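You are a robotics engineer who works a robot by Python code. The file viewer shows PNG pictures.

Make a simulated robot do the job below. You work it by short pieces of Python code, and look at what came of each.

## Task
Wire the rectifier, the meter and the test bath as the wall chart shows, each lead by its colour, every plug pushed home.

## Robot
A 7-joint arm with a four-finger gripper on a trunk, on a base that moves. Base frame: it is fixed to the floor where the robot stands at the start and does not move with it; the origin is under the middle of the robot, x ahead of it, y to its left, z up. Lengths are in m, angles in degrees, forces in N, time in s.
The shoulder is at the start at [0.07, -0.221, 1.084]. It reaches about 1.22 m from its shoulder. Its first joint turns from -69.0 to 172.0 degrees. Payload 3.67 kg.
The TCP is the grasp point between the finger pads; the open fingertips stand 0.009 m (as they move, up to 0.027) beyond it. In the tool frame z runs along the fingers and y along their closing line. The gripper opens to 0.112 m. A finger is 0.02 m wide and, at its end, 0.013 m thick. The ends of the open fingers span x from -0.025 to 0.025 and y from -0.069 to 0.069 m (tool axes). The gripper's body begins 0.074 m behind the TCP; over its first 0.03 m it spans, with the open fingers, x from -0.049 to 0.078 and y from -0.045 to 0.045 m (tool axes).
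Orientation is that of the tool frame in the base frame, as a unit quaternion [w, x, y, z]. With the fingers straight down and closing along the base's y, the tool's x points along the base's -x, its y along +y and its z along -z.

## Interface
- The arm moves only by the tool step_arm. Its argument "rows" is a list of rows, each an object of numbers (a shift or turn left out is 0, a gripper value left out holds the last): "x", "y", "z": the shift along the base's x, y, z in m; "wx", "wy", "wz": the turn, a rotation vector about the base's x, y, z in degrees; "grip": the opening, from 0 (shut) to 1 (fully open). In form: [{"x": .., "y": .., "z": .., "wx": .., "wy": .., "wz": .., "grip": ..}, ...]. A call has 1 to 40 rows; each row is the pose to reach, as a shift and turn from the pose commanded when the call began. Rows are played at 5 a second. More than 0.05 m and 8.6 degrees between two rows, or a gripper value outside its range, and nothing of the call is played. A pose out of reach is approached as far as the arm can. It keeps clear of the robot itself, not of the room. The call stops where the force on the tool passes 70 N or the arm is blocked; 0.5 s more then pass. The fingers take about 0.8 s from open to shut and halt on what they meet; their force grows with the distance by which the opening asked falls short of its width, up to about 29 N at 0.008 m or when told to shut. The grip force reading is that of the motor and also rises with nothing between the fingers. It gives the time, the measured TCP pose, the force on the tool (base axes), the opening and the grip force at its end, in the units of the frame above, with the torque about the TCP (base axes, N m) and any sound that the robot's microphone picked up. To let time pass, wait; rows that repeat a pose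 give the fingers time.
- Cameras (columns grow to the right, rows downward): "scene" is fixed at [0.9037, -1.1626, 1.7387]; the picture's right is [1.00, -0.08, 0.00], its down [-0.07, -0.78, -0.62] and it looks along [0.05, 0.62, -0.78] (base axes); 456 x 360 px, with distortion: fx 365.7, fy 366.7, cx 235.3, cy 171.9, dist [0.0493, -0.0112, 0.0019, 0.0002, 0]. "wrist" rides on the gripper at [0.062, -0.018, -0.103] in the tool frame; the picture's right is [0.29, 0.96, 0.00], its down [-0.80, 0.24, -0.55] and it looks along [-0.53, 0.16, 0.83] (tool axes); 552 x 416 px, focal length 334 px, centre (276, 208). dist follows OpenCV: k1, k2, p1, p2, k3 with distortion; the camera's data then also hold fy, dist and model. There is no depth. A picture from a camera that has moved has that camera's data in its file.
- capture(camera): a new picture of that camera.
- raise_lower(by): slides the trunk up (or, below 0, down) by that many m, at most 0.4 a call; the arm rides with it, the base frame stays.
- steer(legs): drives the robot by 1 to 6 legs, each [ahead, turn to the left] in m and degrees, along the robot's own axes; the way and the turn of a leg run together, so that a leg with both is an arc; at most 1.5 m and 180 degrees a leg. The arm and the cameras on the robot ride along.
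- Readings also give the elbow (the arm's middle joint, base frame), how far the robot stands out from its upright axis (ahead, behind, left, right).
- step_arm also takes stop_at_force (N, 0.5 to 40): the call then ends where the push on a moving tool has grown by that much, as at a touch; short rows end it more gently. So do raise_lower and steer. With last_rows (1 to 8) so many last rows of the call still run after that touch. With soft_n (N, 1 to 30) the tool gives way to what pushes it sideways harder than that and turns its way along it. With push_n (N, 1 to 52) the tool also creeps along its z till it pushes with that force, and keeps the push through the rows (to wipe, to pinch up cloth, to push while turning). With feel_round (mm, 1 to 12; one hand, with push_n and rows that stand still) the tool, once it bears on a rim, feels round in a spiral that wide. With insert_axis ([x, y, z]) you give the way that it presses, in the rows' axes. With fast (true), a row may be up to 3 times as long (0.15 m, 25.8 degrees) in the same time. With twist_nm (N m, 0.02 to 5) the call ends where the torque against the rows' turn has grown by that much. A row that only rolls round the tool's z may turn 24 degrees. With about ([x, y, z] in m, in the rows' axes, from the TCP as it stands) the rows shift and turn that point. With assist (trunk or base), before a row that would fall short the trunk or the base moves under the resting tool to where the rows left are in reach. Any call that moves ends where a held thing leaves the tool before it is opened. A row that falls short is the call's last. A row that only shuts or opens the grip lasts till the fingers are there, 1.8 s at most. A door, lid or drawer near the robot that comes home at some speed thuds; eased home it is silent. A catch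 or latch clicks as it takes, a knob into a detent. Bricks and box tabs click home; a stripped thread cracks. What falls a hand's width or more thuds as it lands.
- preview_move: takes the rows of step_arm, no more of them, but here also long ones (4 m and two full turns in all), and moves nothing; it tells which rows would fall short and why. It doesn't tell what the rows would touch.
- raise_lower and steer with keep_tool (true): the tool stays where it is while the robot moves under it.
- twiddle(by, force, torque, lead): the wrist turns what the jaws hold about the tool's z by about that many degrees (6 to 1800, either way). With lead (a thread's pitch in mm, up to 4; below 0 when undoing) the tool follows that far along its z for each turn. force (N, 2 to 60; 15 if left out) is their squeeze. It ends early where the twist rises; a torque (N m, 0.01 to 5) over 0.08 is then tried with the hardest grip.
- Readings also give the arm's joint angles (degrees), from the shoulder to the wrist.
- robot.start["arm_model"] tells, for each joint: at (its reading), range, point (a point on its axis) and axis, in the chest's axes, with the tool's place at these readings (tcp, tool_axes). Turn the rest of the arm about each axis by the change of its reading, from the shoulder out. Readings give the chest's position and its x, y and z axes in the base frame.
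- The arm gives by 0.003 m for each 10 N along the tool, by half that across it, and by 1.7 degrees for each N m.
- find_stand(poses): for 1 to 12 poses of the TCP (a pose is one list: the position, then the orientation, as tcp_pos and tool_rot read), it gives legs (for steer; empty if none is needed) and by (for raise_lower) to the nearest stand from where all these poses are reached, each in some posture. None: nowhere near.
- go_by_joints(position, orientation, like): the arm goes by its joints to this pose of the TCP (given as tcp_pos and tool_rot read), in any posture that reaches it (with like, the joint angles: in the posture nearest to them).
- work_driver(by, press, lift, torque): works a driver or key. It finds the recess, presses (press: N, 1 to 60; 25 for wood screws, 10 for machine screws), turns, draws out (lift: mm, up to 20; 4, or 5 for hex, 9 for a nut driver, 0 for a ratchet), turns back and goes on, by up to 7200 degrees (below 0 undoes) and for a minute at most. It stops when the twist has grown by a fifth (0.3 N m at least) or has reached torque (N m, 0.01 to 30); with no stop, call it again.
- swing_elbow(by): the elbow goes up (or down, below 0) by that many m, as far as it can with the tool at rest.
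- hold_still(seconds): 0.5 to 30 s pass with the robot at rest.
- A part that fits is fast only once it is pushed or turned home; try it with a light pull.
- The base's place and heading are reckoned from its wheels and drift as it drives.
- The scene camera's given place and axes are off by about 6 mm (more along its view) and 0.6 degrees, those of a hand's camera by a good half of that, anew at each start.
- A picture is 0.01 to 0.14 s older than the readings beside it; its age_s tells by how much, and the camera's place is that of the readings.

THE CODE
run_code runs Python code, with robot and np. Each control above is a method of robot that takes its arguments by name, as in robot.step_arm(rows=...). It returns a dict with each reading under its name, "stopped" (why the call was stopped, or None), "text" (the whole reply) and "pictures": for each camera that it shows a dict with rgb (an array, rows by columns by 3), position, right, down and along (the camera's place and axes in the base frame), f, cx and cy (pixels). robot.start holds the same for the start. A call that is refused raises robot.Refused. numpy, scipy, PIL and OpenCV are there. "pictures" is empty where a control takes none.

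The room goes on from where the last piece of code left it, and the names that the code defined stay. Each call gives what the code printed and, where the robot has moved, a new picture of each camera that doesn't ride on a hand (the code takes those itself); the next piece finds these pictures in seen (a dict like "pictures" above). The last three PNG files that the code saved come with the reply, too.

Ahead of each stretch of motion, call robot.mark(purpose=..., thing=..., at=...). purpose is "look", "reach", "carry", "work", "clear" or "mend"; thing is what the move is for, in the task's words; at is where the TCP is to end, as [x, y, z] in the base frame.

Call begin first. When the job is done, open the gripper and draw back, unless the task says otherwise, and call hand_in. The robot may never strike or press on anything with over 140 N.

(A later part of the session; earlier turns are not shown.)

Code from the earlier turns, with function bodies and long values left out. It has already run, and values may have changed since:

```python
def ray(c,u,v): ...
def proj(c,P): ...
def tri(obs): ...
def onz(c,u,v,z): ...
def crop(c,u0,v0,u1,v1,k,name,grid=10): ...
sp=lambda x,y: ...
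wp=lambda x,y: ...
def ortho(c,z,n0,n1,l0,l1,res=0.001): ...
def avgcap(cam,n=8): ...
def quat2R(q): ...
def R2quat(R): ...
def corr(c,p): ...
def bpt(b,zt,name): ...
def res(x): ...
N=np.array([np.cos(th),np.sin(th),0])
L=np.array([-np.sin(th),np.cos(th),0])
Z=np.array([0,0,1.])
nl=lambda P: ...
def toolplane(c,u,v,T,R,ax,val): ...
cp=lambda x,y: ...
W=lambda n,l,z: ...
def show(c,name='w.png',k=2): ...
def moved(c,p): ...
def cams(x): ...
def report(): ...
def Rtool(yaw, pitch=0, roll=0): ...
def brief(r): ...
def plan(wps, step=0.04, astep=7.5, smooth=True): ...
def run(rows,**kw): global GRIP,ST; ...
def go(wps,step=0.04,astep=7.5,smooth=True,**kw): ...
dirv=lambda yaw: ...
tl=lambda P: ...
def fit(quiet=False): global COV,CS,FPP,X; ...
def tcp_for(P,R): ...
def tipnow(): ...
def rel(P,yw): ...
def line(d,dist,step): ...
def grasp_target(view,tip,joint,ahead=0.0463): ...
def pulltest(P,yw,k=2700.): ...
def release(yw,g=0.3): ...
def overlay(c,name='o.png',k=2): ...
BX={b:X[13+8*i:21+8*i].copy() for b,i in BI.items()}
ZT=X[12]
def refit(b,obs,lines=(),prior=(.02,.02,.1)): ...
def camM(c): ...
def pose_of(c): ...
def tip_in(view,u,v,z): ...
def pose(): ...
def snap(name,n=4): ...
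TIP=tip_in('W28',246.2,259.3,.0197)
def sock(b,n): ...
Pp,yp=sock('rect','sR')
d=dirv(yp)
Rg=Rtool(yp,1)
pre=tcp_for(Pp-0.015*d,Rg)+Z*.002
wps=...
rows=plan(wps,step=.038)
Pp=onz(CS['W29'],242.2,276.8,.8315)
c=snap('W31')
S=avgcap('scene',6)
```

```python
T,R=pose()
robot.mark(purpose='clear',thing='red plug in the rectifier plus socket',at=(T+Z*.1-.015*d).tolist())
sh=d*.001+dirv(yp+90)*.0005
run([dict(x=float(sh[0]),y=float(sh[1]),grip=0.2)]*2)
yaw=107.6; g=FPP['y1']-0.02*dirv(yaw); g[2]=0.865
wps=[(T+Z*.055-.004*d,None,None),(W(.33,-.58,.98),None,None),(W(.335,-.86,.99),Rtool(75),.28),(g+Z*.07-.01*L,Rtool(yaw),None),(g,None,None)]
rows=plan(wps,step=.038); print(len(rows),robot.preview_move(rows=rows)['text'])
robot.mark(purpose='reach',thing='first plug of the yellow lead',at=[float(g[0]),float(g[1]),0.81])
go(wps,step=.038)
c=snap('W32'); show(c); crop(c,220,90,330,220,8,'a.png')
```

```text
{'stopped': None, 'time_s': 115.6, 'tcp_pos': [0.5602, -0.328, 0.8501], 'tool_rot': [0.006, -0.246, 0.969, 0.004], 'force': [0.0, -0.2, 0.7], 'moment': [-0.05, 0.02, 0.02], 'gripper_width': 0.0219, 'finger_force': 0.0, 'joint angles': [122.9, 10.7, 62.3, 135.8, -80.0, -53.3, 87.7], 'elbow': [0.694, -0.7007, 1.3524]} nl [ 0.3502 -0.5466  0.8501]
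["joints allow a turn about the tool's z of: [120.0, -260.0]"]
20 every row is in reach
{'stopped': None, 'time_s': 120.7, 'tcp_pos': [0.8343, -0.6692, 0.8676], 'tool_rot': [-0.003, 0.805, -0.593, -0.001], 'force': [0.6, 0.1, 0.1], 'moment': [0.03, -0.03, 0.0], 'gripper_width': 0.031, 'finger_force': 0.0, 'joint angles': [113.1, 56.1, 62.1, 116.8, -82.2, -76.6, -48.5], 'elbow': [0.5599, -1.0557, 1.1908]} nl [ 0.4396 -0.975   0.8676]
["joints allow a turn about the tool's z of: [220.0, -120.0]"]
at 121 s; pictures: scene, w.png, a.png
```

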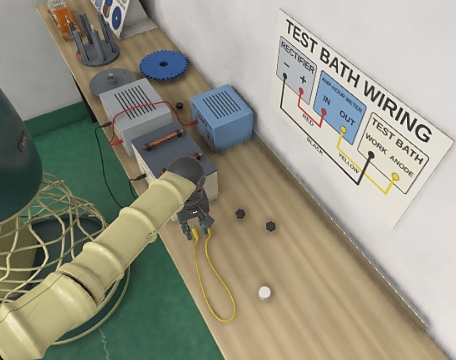

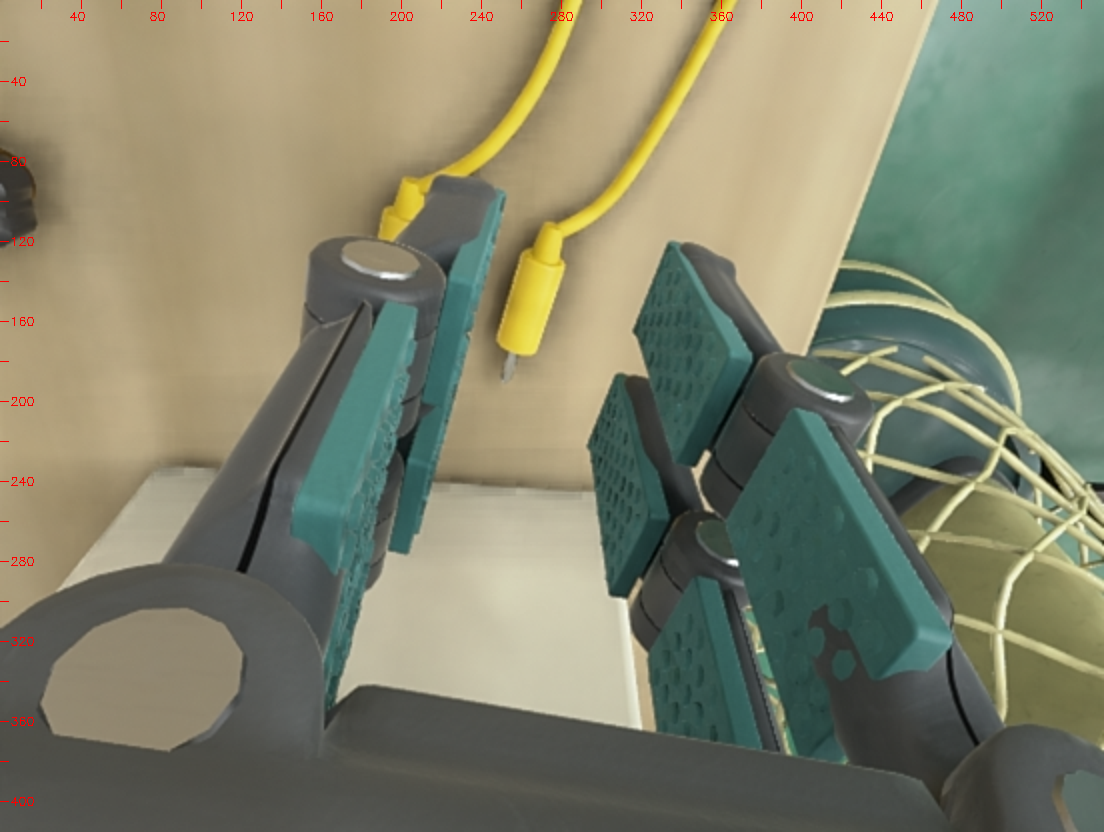

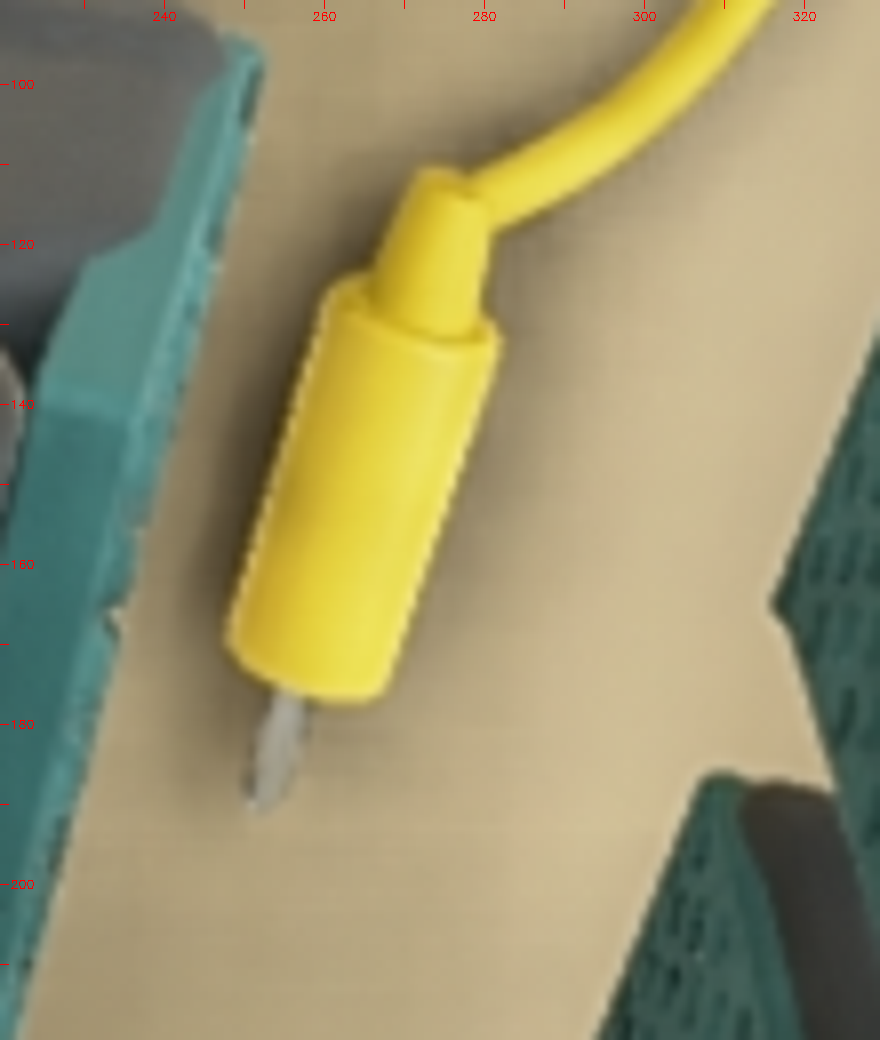

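```python
g,yaw=grasp_target('W32',(251.6,190.8),(276,114),ahead=0.0485); g[2]=0.8097
go([(g+Z*.014,Rtool(yaw),.23),(g,None,None)],step=.012,stop_at_force=4)
if pose()[0][2]<0.8110:
    run([dict(grip=0.0)])
c=snap('W33'); show(c); crop(c,200,200,300,300,9,'a.png')
```

```text
len 0.05031062116092863 yaw 106.49910513546655 g [ 0.8364 -0.6713  0.8115] [ 0.4405 -0.9778  0.8115]
{'stopped': "stopped in row 7: the force on the tool changed by as much as was asked; the commanded pose now lies on the row's line, as far along as the tool got", 'time_s': 123.8, 'tcp_pos': [0.8374, -0.6705, 0.8108], 'tool_rot': [0.001, 0.803, -0.596, 0.002], 'force': [0.6, -0.3, 1.8], 'moment': [-0.04, -0.03, -0.02], 'gripper_width': 0.024, 'finger_force': 0.1, 'joint angles': [109.3, 55.0, 59.8, 116.0, -86.4, -72.7, -47.1], 'elbow': [0.5733, -1.048, 1.1722]} nl [ 0.4417 -0.9776  0.8108]
["joints allow a turn about the tool's z of: [220.0, -120.0]", "stopped in row 7: the force on the tool changed by as much as was asked; the commanded pose now lies on the row's line, as far along as the tool got"]
{'stopped': None, 'time_s': 124.8, 'tcp_pos': [0.8371, -0.6708, 0.811], 'tool_rot': [0.001, 0.801, -0.599, 0.004], 'force': [0.2, 0.0, -0.7], 'moment': [0.04, -0.01, 0.01], 'gripper_width': 0.0124, 'finger_force': 28.2, 'joint angles': [109.5, 55.0, 59.7, 116.1, -86.3, -72.7, -46.7], 'elbow': [0.5745, -1.0446, 1.1762]} nl [ 0.4413 -0.9777  0.811 ]
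['mean force: [-0.03, -0.19, 0.46]', "joints allow a turn about the tool's z of: [220.0, -120.0]"]
at 125 s; pictures: scene, w.png, a.png
```

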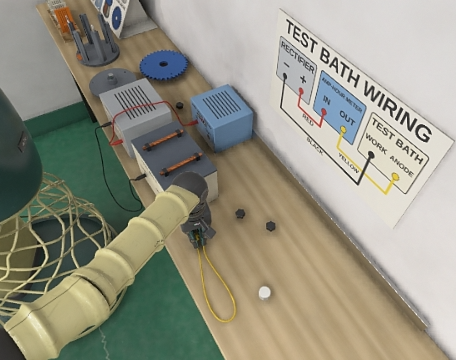

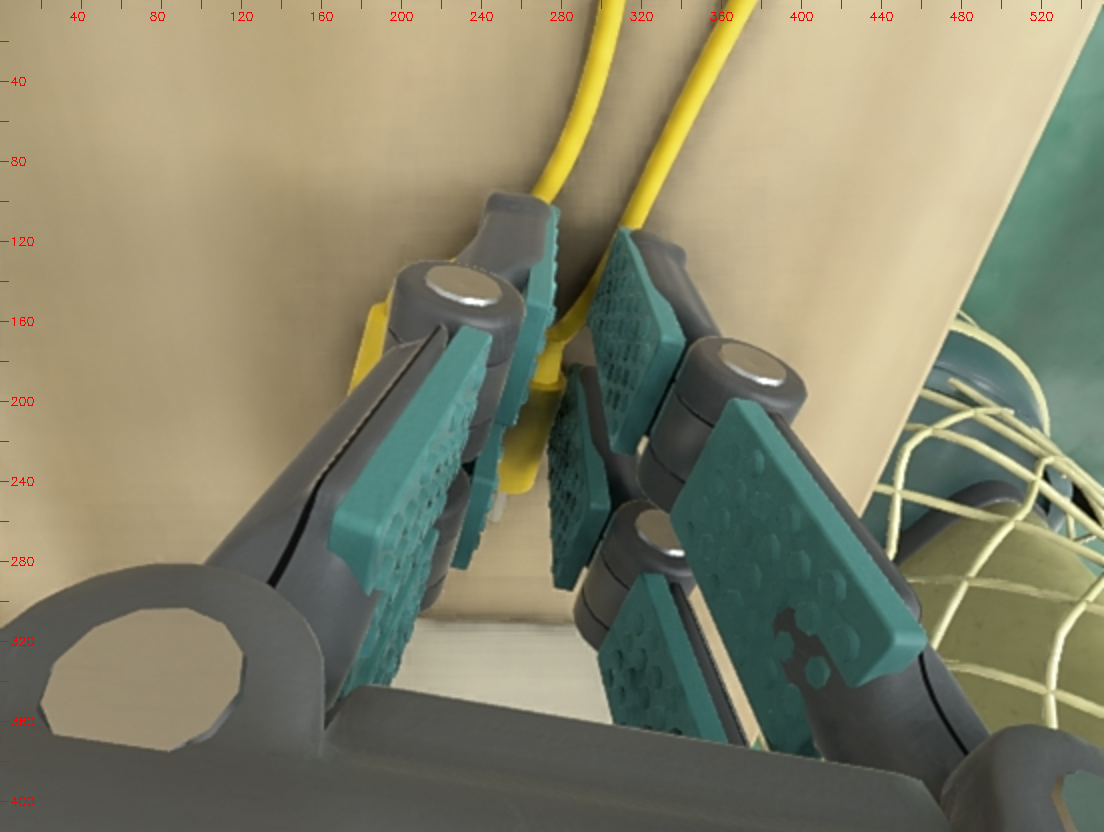

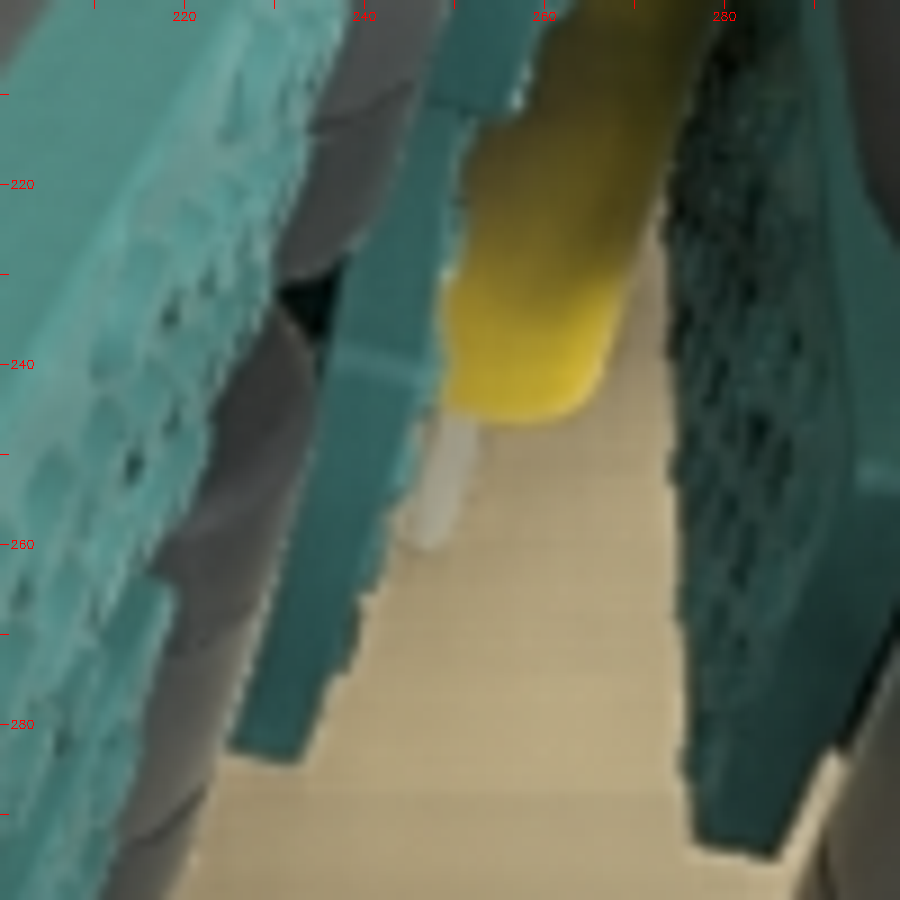

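```python
TIP=tip_in('W33',246.6,260.3,.0205); print(TIP)
Pa,ya=sock('bath','sR'); ya=30.2; d=dirv(ya); Rg=Rtool(ya,1.5)
pre=tcp_for(Pa-0.014*d,Rg)+Z*.001
wps=[(W(.425,-.98,.855),None,None),(W(.348,-.94,.86),Rtool(58),None),(W(.335,-.86,.855),Rg,None),(pre,None,None)]
rows=plan(wps,step=.025,astep=7); print(len(rows),robot.preview_move(rows=rows)['text'])
robot.mark(purpose='carry',thing='yellow plug to the test bath ANODE socket',at=tcp_for(Pa+0.014*d,Rg).tolist())
go(wps,step=.025,astep=7); print(rel(Pa,ya))
c=snap('W34'); show(c); crop(c,200,220,300,320,9,'a.png'); print(proj(CS['W34'],bpt(BX['bath'],ZT,'sR')))
```

```text
[-0.0504  0.0016  0.0205]
16 every row is in reach
{'stopped': None, 'time_s': 128.4, 'tcp_pos': [0.6804, -0.589, 0.8524], 'tool_rot': [0.015, -0.262, 0.965, 0.004], 'force': [-0.1, 0.2, 0.1], 'moment': [0.03, -0.01, -0.03], 'gripper_width': 0.0124, 'finger_force': 28.5, 'joint angles': [115.3, 54.3, 60.2, 137.5, -87.8, -72.4, 51.0], 'elbow': [0.5671, -1.0444, 1.2103]} nl [ 0.3388 -0.8337  0.8524]
["joints allow a turn about the tool's z of: [120.0, -220.0]"]
[-0.014   0.0003  0.002 ]
[240.1521 273.0093]
at 128 s; pictures: scene, w.png, a.png
```

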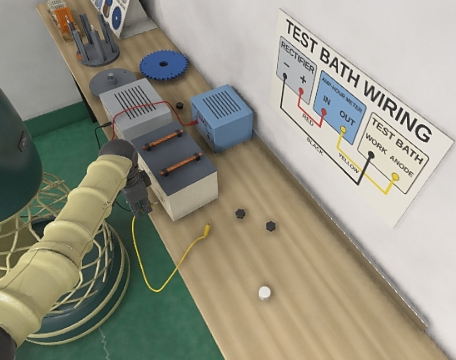

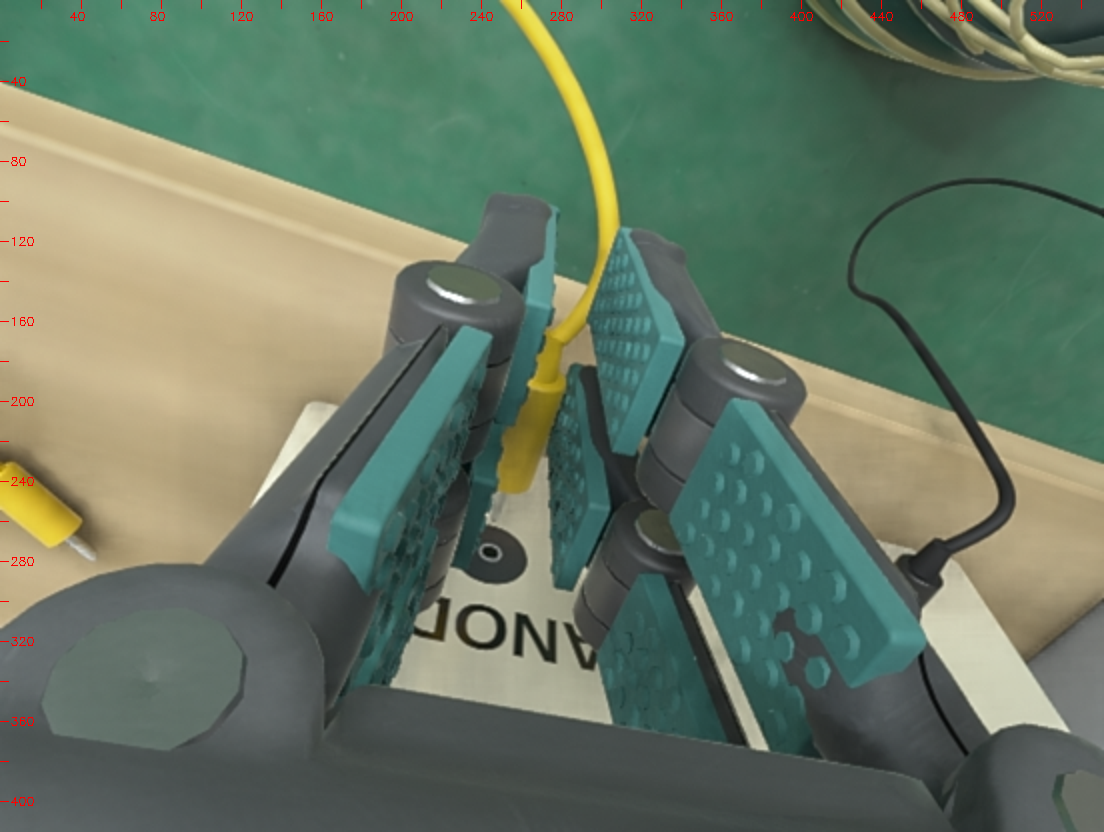

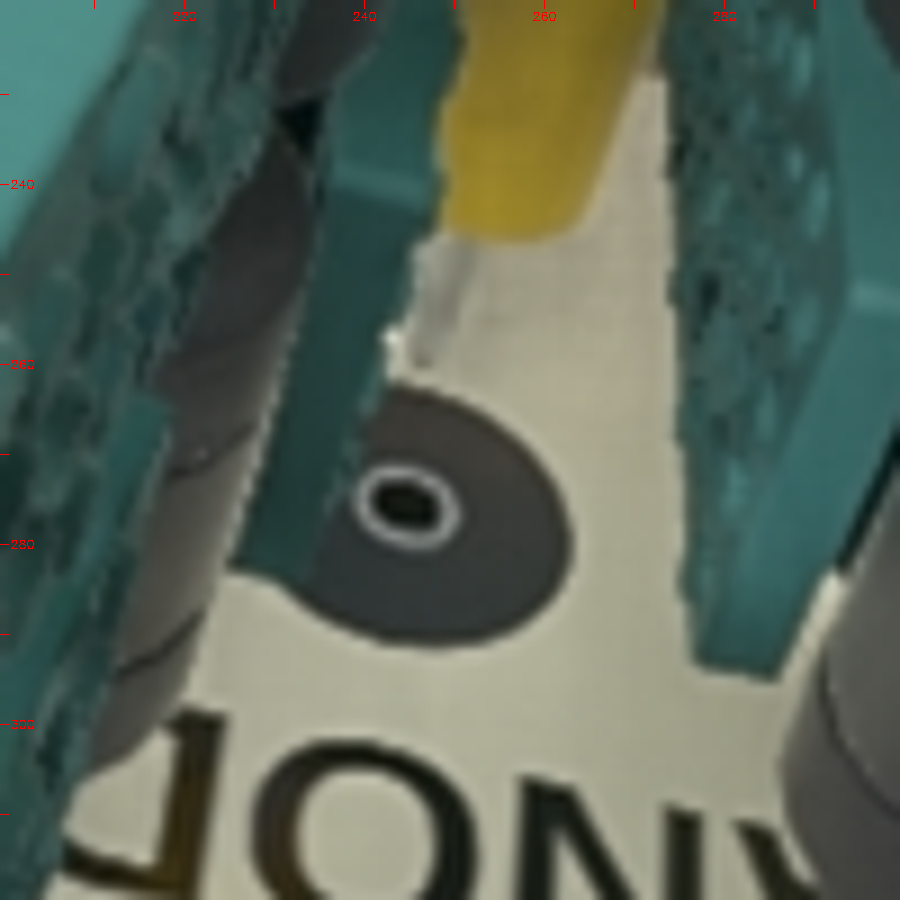

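```python
Pa=onz(CS['W34'],244.8,275.6,.8312); print(nl(Pa))
robot.mark(purpose='work',thing='yellow plug into the test bath ANODE socket',at=tcp_for(Pa+0.014*d,Rg).tolist())
go([(tcp_for(Pa-0.007*d,Rg),Rg,None),(tcp_for(Pa+0.004*d,Rg),Rg,None)],step=.004,stop_at_force=6); print(rel(Pa,ya))
if rel(Pa,ya)[0]>0.001:
    r=run([dict(x=0.0)]*8,push_n=19,insert_axis=d.tolist(),soft_n=4); print(rel(Pa,ya))
    if 'snap' in r['text']: pulltest(Pa,ya,k=2500.)
c=snap('W35'); crop(c,200,200,300,300,9,'a.png'); show(c)
```

```text
[ 0.4024 -0.8263  0.8312]
{'stopped': None, 'time_s': 130.3, 'tcp_pos': [0.695, -0.5794, 0.8494], 'tool_rot': [0.015, -0.262, 0.965, 0.004], 'force': [-1.1, -0.5, 0.0], 'moment': [0.01, -0.02, 0.04], 'gripper_width': 0.0124, 'finger_force': 29.3, 'joint angles': [114.7, 52.2, 60.2, 135.6, -87.6, -71.5, 50.9], 'elbow': [0.5802, -1.0325, 1.2103]} nl [ 0.3562 -0.8318  0.8494]
["joints allow a turn about the tool's z of: [120.0, -220.0]"]
[ 0.0046 -0.0011 -0.0007]
{'stopped': None, 'time_s': 132.4, 'tcp_pos': [0.7045, -0.5727, 0.8493], 'tool_rot': [0.01, -0.26, 0.965, 0.003], 'force': [-7.9, -5.2, 1.1], 'moment': [-0.1, 0.1, -0.09], 'gripper_width': 0.0124, 'finger_force': 29.1, 'joint angles': [114.7, 50.7, 60.3, 133.9, -86.5, -71.5, 50.6], 'elbow': [0.5906, -1.0194, 1.2177]} nl [ 0.3677 -0.8301  0.8493]
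['mean force: [-6.29, -4.92, 1.13]', "joints allow a turn about the tool's z of: [120.0, -220.0]", 'heard: snap']
[ 0.016  -0.0003 -0.0013]
{'stopped': None, 'time_s': 133.5, 'tcp_pos': [0.7044, -0.5729, 0.849], 'tool_rot': [0.014, -0.262, 0.965, 0.004], 'force': [5.7, 4.2, -0.8], 'moment': [0.07, -0.08, 0.01], 'gripper_width': 0.0124, 'finger_force': 28.2, 'joint angles': [114.8, 51.0, 60.1, 134.3, -87.0, -71.2, 50.7], 'elbow': [0.5876, -1.0213, 1.2133]} nl [ 0.3675 -0.8302  0.849 ]
['mean force: [5.29, 3.42, -1.09]', "joints allow a turn about the tool's z of: [120.0, -220.0]"]
[ 0.0159 -0.0002 -0.0012] pull 7.039050146983104
at 134 s; pictures: scene, a.png, w.png
```

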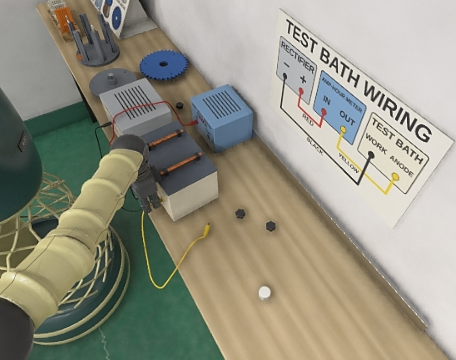

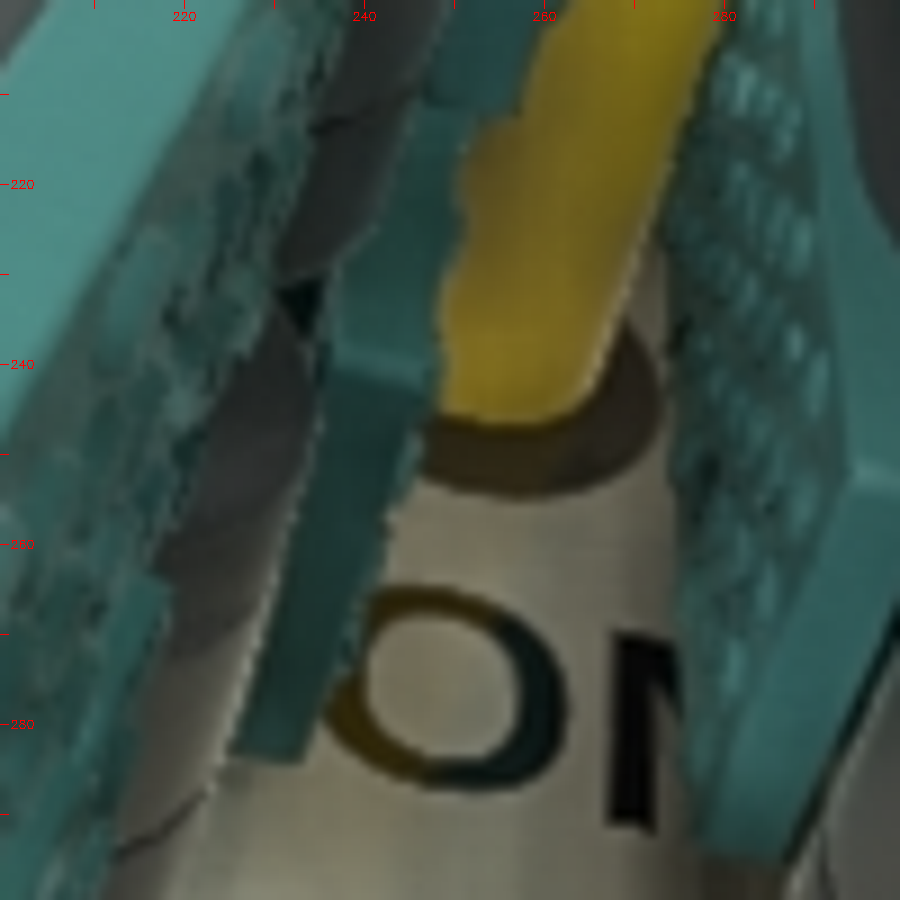

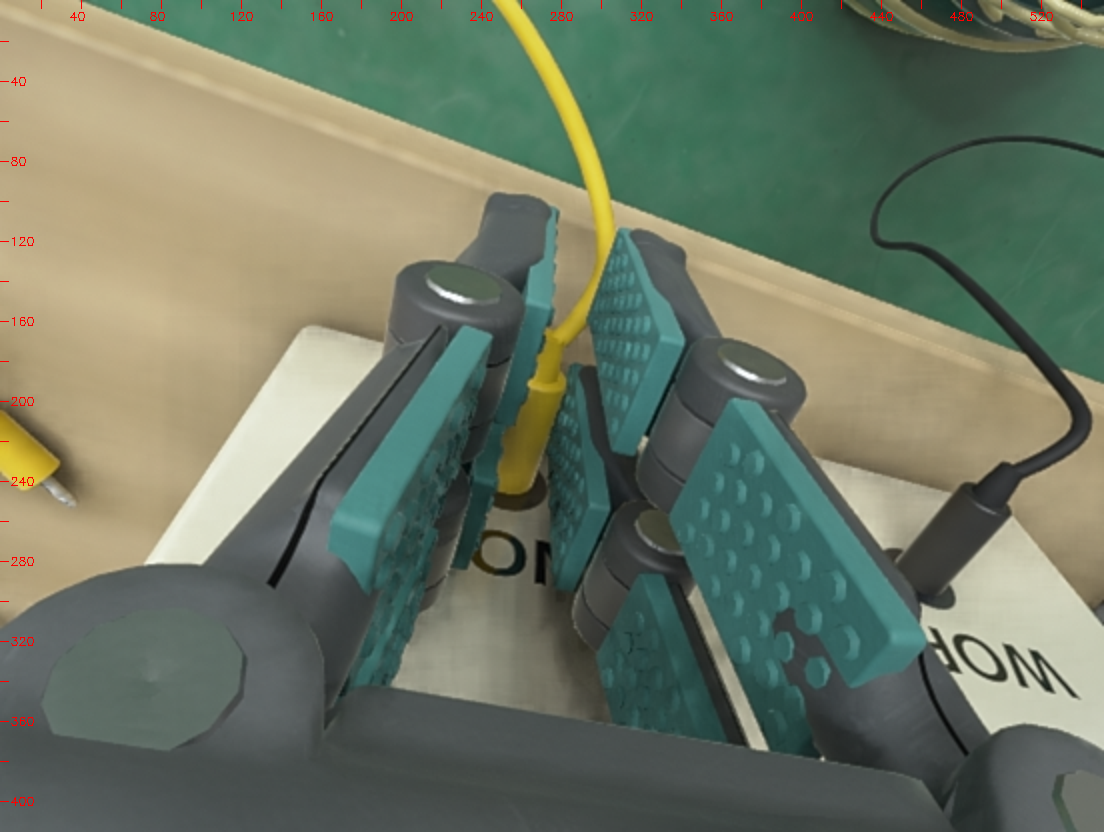

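```python
a=onz(CS['W35'],37.3,251.8,.79); b=onz(CS['W35'],1,219.5,.79); yaw=np.degrees(np.arctan2(*(a-b)[[1,0]])); print(nl(a),nl(b),yaw)
g=a-0.047*dirv(yaw); g[2]=0.862; print(nl(g))
T,R=pose()
robot.mark(purpose='clear',thing='yellow plug in ANODE',at=(T+Z*.04-.015*d).tolist())
run([dict(x=float(d[0]*.002),y=float(d[1]*.002),grip=0.25)]*2)
wps=[(T+Z*.035-.012*d,None,None),(W(.35,-.945,.895),Rtool(50),None),(g+Z*.025-.012*N,Rtool(yaw),None),(g,None,None)]
rows=plan(wps,step=.026); print(len(rows),robot.preview_move(rows=rows)['text'])
robot.mark(purpose='reach',thing='second plug of the yellow lead',at=[float(g[0]),float(g[1]),0.81])
go(wps,step=.026)
c=snap('W36'); show(c); crop(c,220,90,330,220,8,'a.png')
```

```text
[ 0.4951 -0.9443  0.79  ] [ 0.4748 -0.9635  0.79  ] 70.31788702718359
[ 0.4609 -0.9766  0.862 ]
{'stopped': None, 'time_s': 134.1, 'tcp_pos': [0.7024, -0.5738, 0.849], 'tool_rot': [0.014, -0.261, 0.965, 0.004], 'force': [0.2, -1.0, 0.3], 'moment': [0.01, 0.0, -0.03], 'gripper_width': 0.0286, 'finger_force': 0.2, 'joint angles': [114.8, 51.0, 60.1, 134.3, -87.1, -71.1, 50.7], 'elbow': [0.589, -1.0193, 1.2151]} nl [ 0.3653 -0.8301  0.849 ]
["joints allow a turn about the tool's z of: [120.0, -220.0]"]
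14 every row is in reach
{'stopped': None, 'time_s': 137.4, 'tcp_pos': [0.8568, -0.6606, 0.8626], 'tool_rot': [-0.003, -0.575, 0.818, -0.001], 'force': [0.2, -0.8, -0.2], 'moment': [-0.01, -0.02, 0.01], 'gripper_width': 0.0286, 'finger_force': 0.0, 'joint angles': [112.7, 53.2, 61.3, 113.6, -81.5, -75.8, -12.2], 'elbow': [0.5776, -1.0358, 1.199]} nl [ 0.4635 -0.9776  0.8626]
["joints allow a turn about the tool's z of: [180.0, -160.0]"]
at 137 s; pictures: scene, w.png, a.png
```

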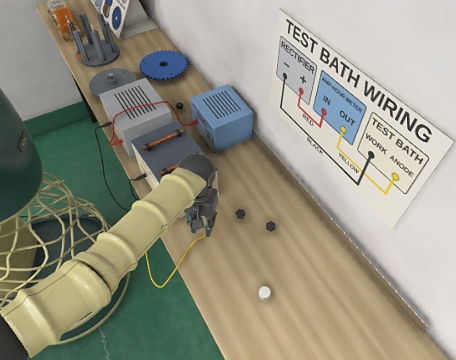

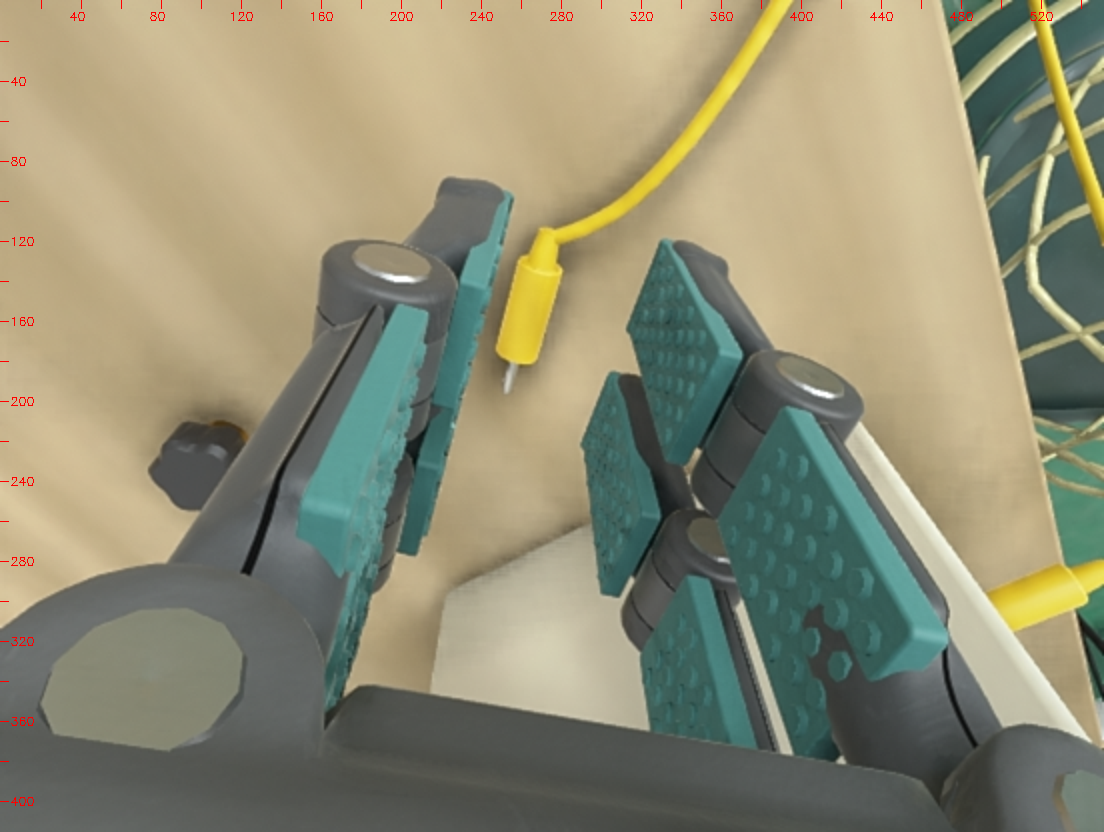

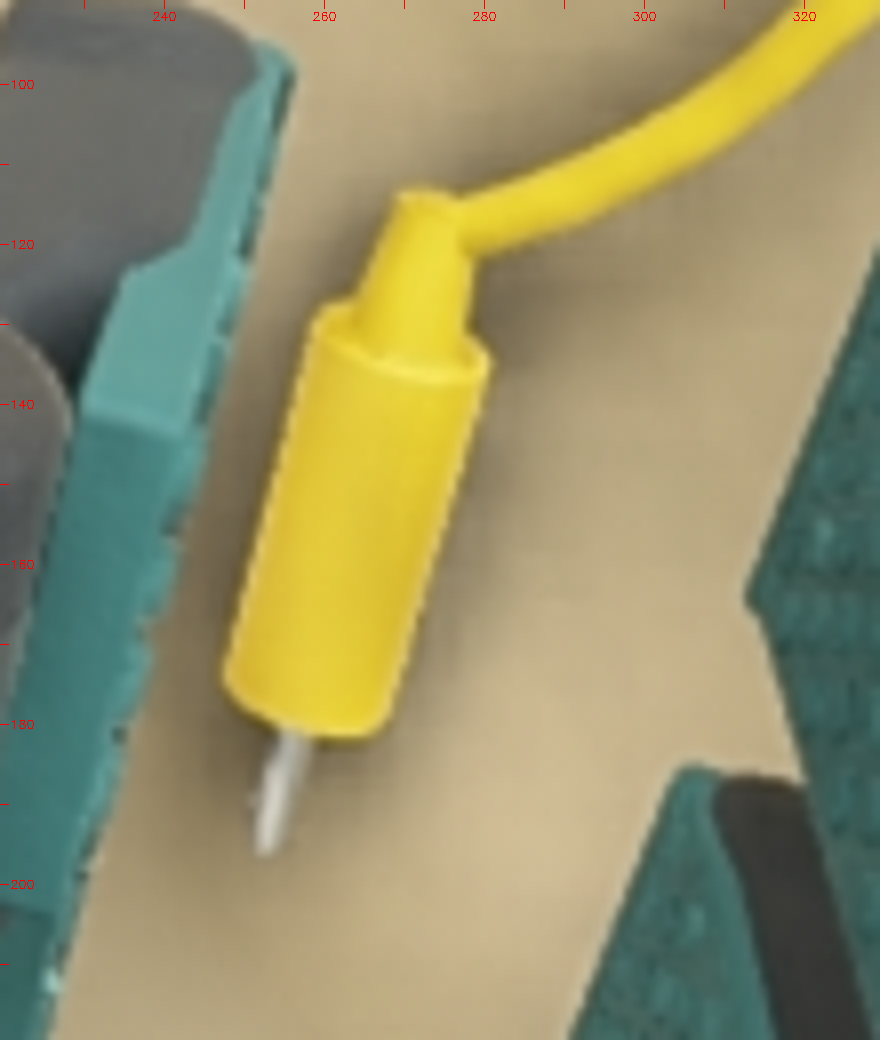

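```python
g,yaw=grasp_target('W36',(252.3,196.3),(273.8,116.8),ahead=0.045); g[2]=0.8098
go([(g+Z*.014,Rtool(yaw),None),(g,None,None)],step=.012,stop_at_force=4)
if pose()[0][2]<0.8113:
    run([dict(grip=0.0)])
c=snap('W37'); show(c); crop(c,200,200,300,300,9,'a.png')
print(nl(onz(CS['W36'],222,295,ZT)),nl(bpt(BX['bath'],ZT,'bBR')),nl(onz(CS['W32'],77,233,ZT)))
```

```text
len 0.05045990968179197 yaw 71.75158324421544 g [ 0.8588 -0.6608  0.8115] [ 0.4652 -0.9786  0.8115]
{'stopped': "stopped in row 7: the force on the tool changed by as much as was asked; the commanded pose now lies on the row's line, as far along as the tool got", 'time_s': 140.4, 'tcp_pos': [0.8577, -0.6596, 0.8115], 'tool_rot': [-0.003, -0.586, 0.81, 0.0], 'force': [0.5, 1.1, 2.1], 'moment': [-0.01, 0.07, -0.03], 'gripper_width': 0.0286, 'finger_force': 0.0, 'joint angles': [109.2, 52.4, 59.5, 113.0, -84.7, -72.1, -13.1], 'elbow': [0.5912, -1.0338, 1.1786]} nl [ 0.4648 -0.9771  0.8115]
["joints allow a turn about the tool's z of: [180.0, -160.0]", "stopped in row 7: the force on the tool changed by as much as was asked; the commanded pose now lies on the row's line, as far along as the tool got"]
[ 0.5659 -0.8802  0.7842] [ 0.5655 -0.8811  0.7842] [ 0.5658 -0.8778  0.7842]
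at 140 s; pictures: scene, w.png, a.png
```

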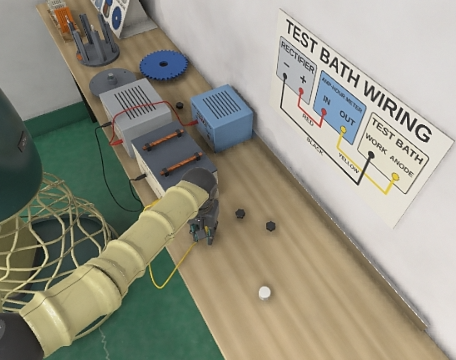

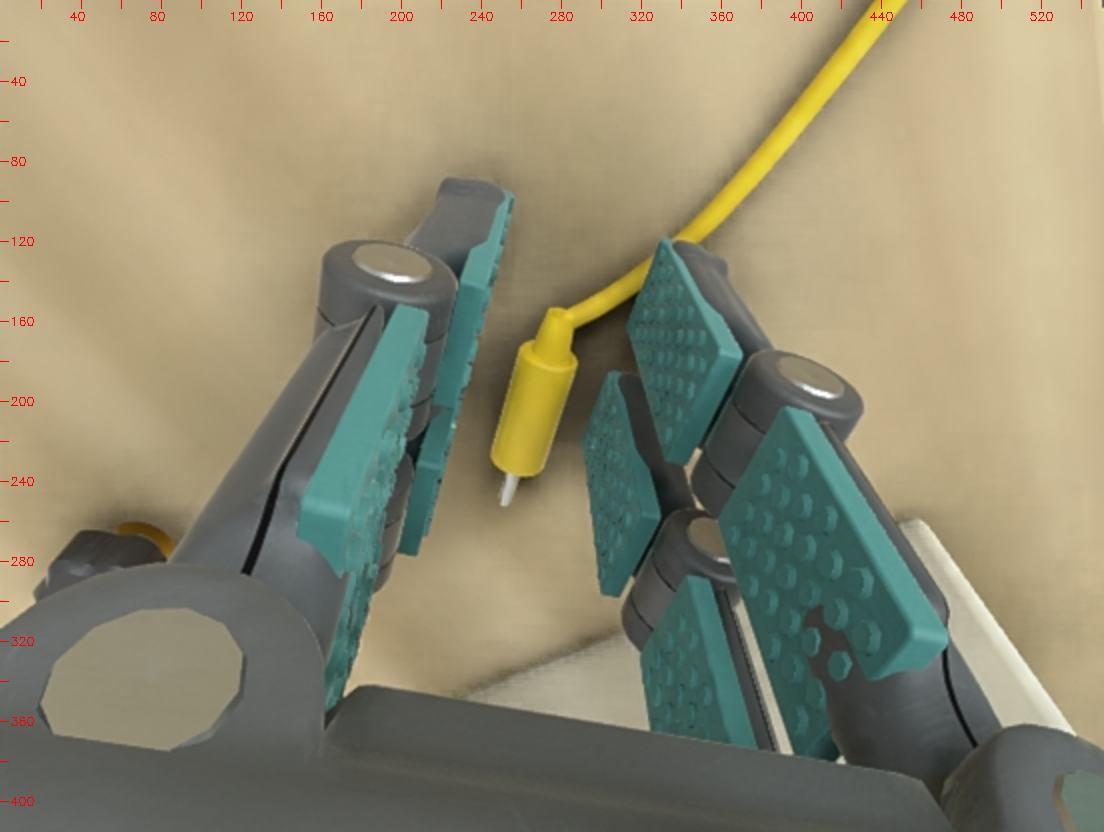

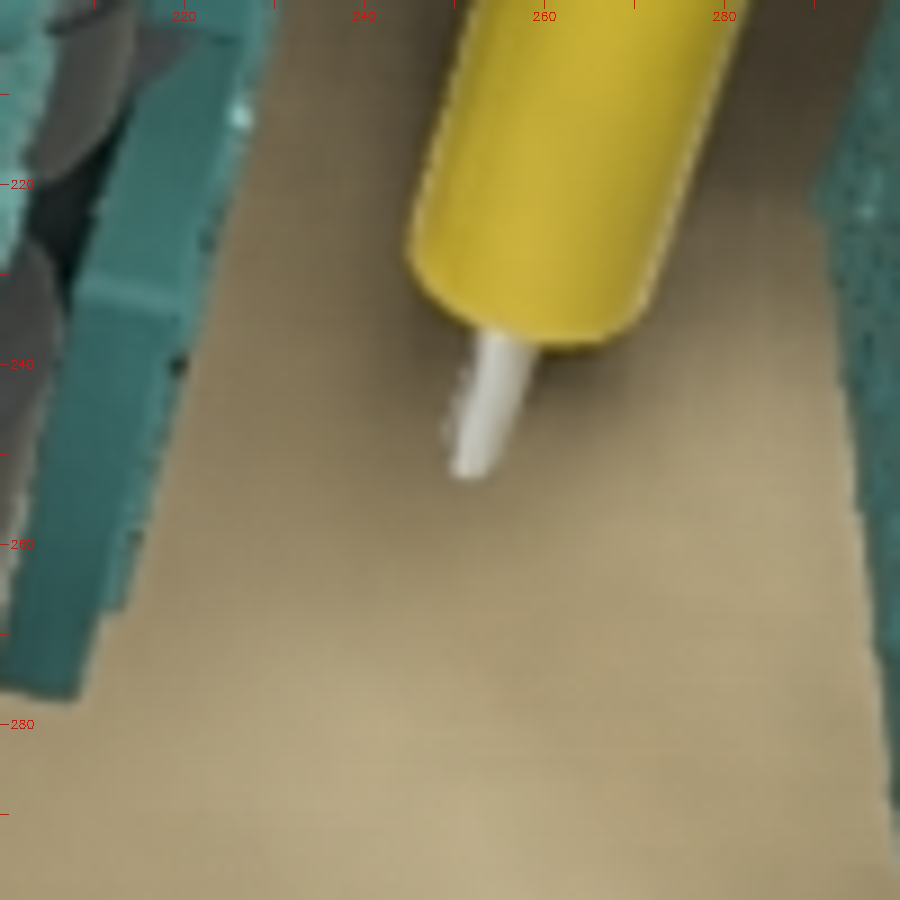

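```python
ax=dirv(yaw+90)*1.3
q=dict(z=-.0005,wx=float(ax[0]),wy=float(ax[1]))
run([dict(q,grip=.2),dict(q,grip=0.0)])
c=snap('W38'); show(c); crop(c,200,200,300,300,9,'a.png')
T,R=pose(); print('pitch',np.degrees(np.arcsin(-R[2,0])),(T+R@[-.015,0,0])[2]-.79,(T+R@[-.046,0,0])[2]-.79)
```

```text
{'stopped': None, 'time_s': 141.1, 'tcp_pos': [0.8578, -0.6601, 0.8112], 'tool_rot': [-0.008, -0.586, 0.81, -0.005], 'force': [-1.2, 0.3, 0.2], 'moment': [0.05, 0.02, 0.01], 'gripper_width': 0.0124, 'finger_force': 28.4, 'joint angles': [109.4, 52.0, 59.2, 112.9, -84.9, -72.7, -12.7], 'elbow': [0.5943, -1.0281, 1.1827]} nl [ 0.4646 -0.9776  0.8112]
["joints allow a turn about the tool's z of: [180.0, -160.0]"]
pitch -1.07881799760155 0.020917582796860734 0.02033392057703942
at 141 s; pictures: scene, w.png, a.png
```

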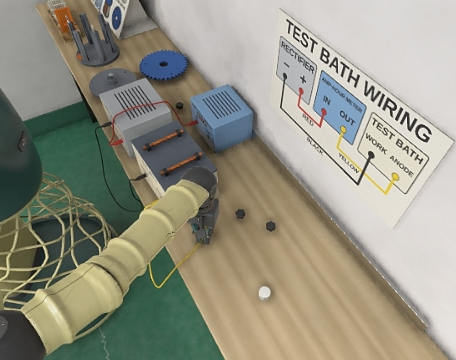

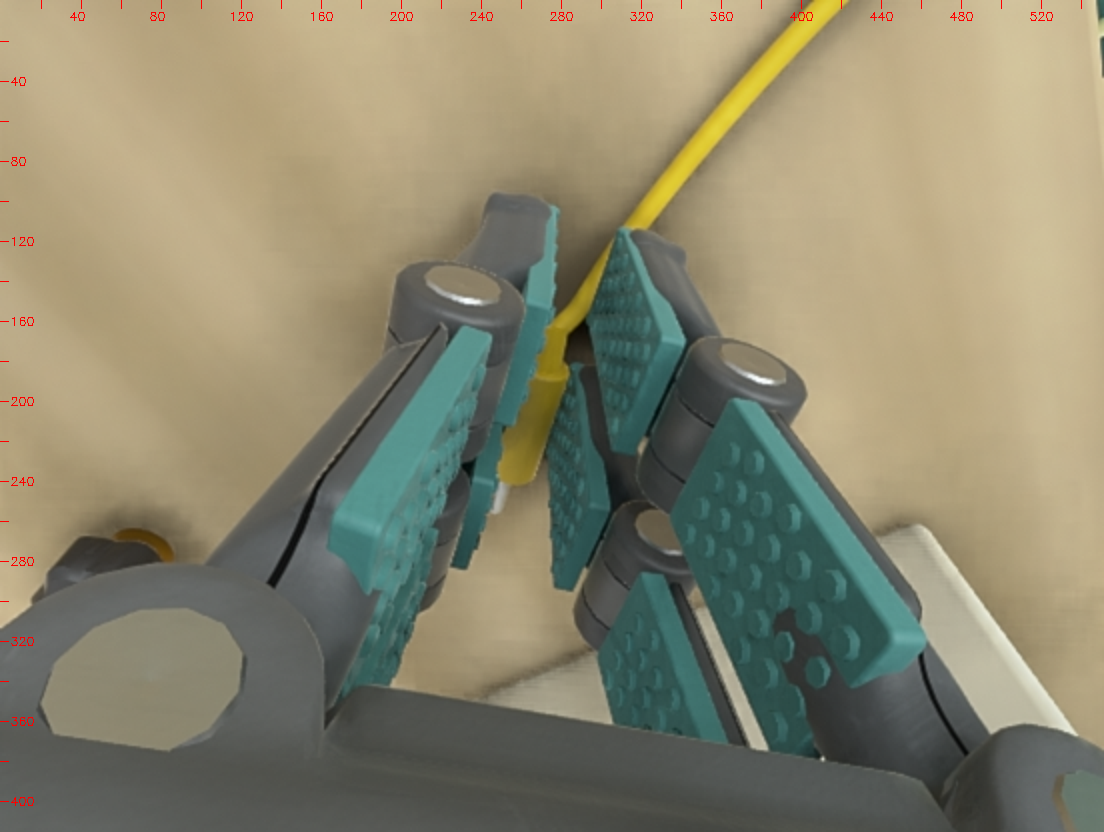

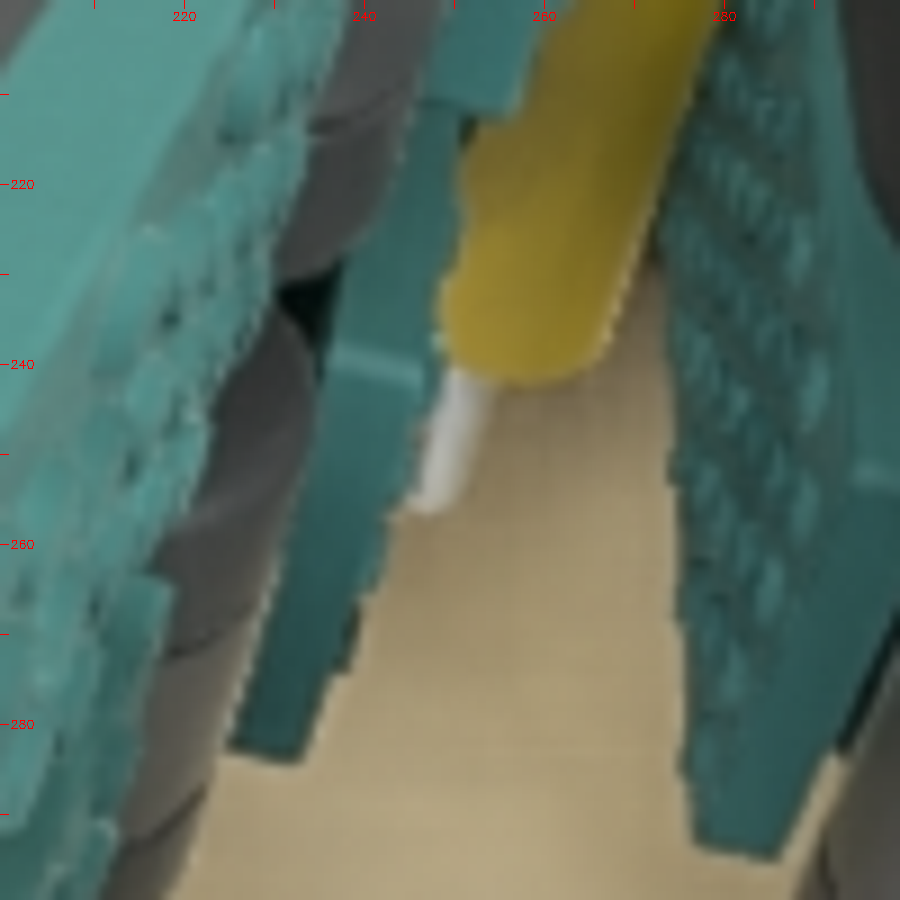

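```python
TIP=tip_in('W38',247,256.2,.0200); print(TIP)
Po,yo=sock('meter','sR'); yo=26.5; d=dirv(yo); Rg=Rtool(yo,0,15)
wps=[(W(.48,-.975,.865),None,None),(W(.605,-.955,.89),Rtool(40),None),(W(.617,-.87,.89),Rtool(28,0,6),None),(W(.598,-.765,.882),Rg,None)]
rows=plan(wps,step=.026); print(len(rows),robot.preview_move(rows=rows)['text'])
robot.mark(purpose='carry',thing='yellow plug to the meter OUT socket',at=tcp_for(Po+0.014*d,Rg).tolist())
go(wps,step=.026); print(rel(Po,yo))
c=snap('W39'); show(c); overlay(CS['W39']); print(proj(CS['W39'],bpt(BX['meter'],ZT,'sR')))
S=avgcap('scene',4); crop(S,130,100,290,260,6,'c.png')
```

```text
[-0.0473  0.0011  0.02  ]
17 every row is in reach
{'stopped': None, 'time_s': 145.1, 'tcp_pos': [0.88, -0.4124, 0.8797], 'tool_rot': [0.026, -0.23, 0.965, -0.127], 'force': [0.1, -0.4, 0.0], 'moment': [-0.03, 0.02, 0.0], 'gripper_width': 0.0124, 'finger_force': 28.4, 'joint angles': [114.9, 19.9, 60.5, 104.0, -80.1, -77.8, 52.2], 'elbow': [0.7123, -0.7836, 1.2815]} nl [ 0.5969 -0.767   0.8797]
["joints allow a turn about the tool's z of: [120.0, -220.0]"]
[ 0.0012 -0.0921  0.0282]
[423.3702 288.0468]
at 145 s; pictures: scene, w.png, o.png, c.png
```

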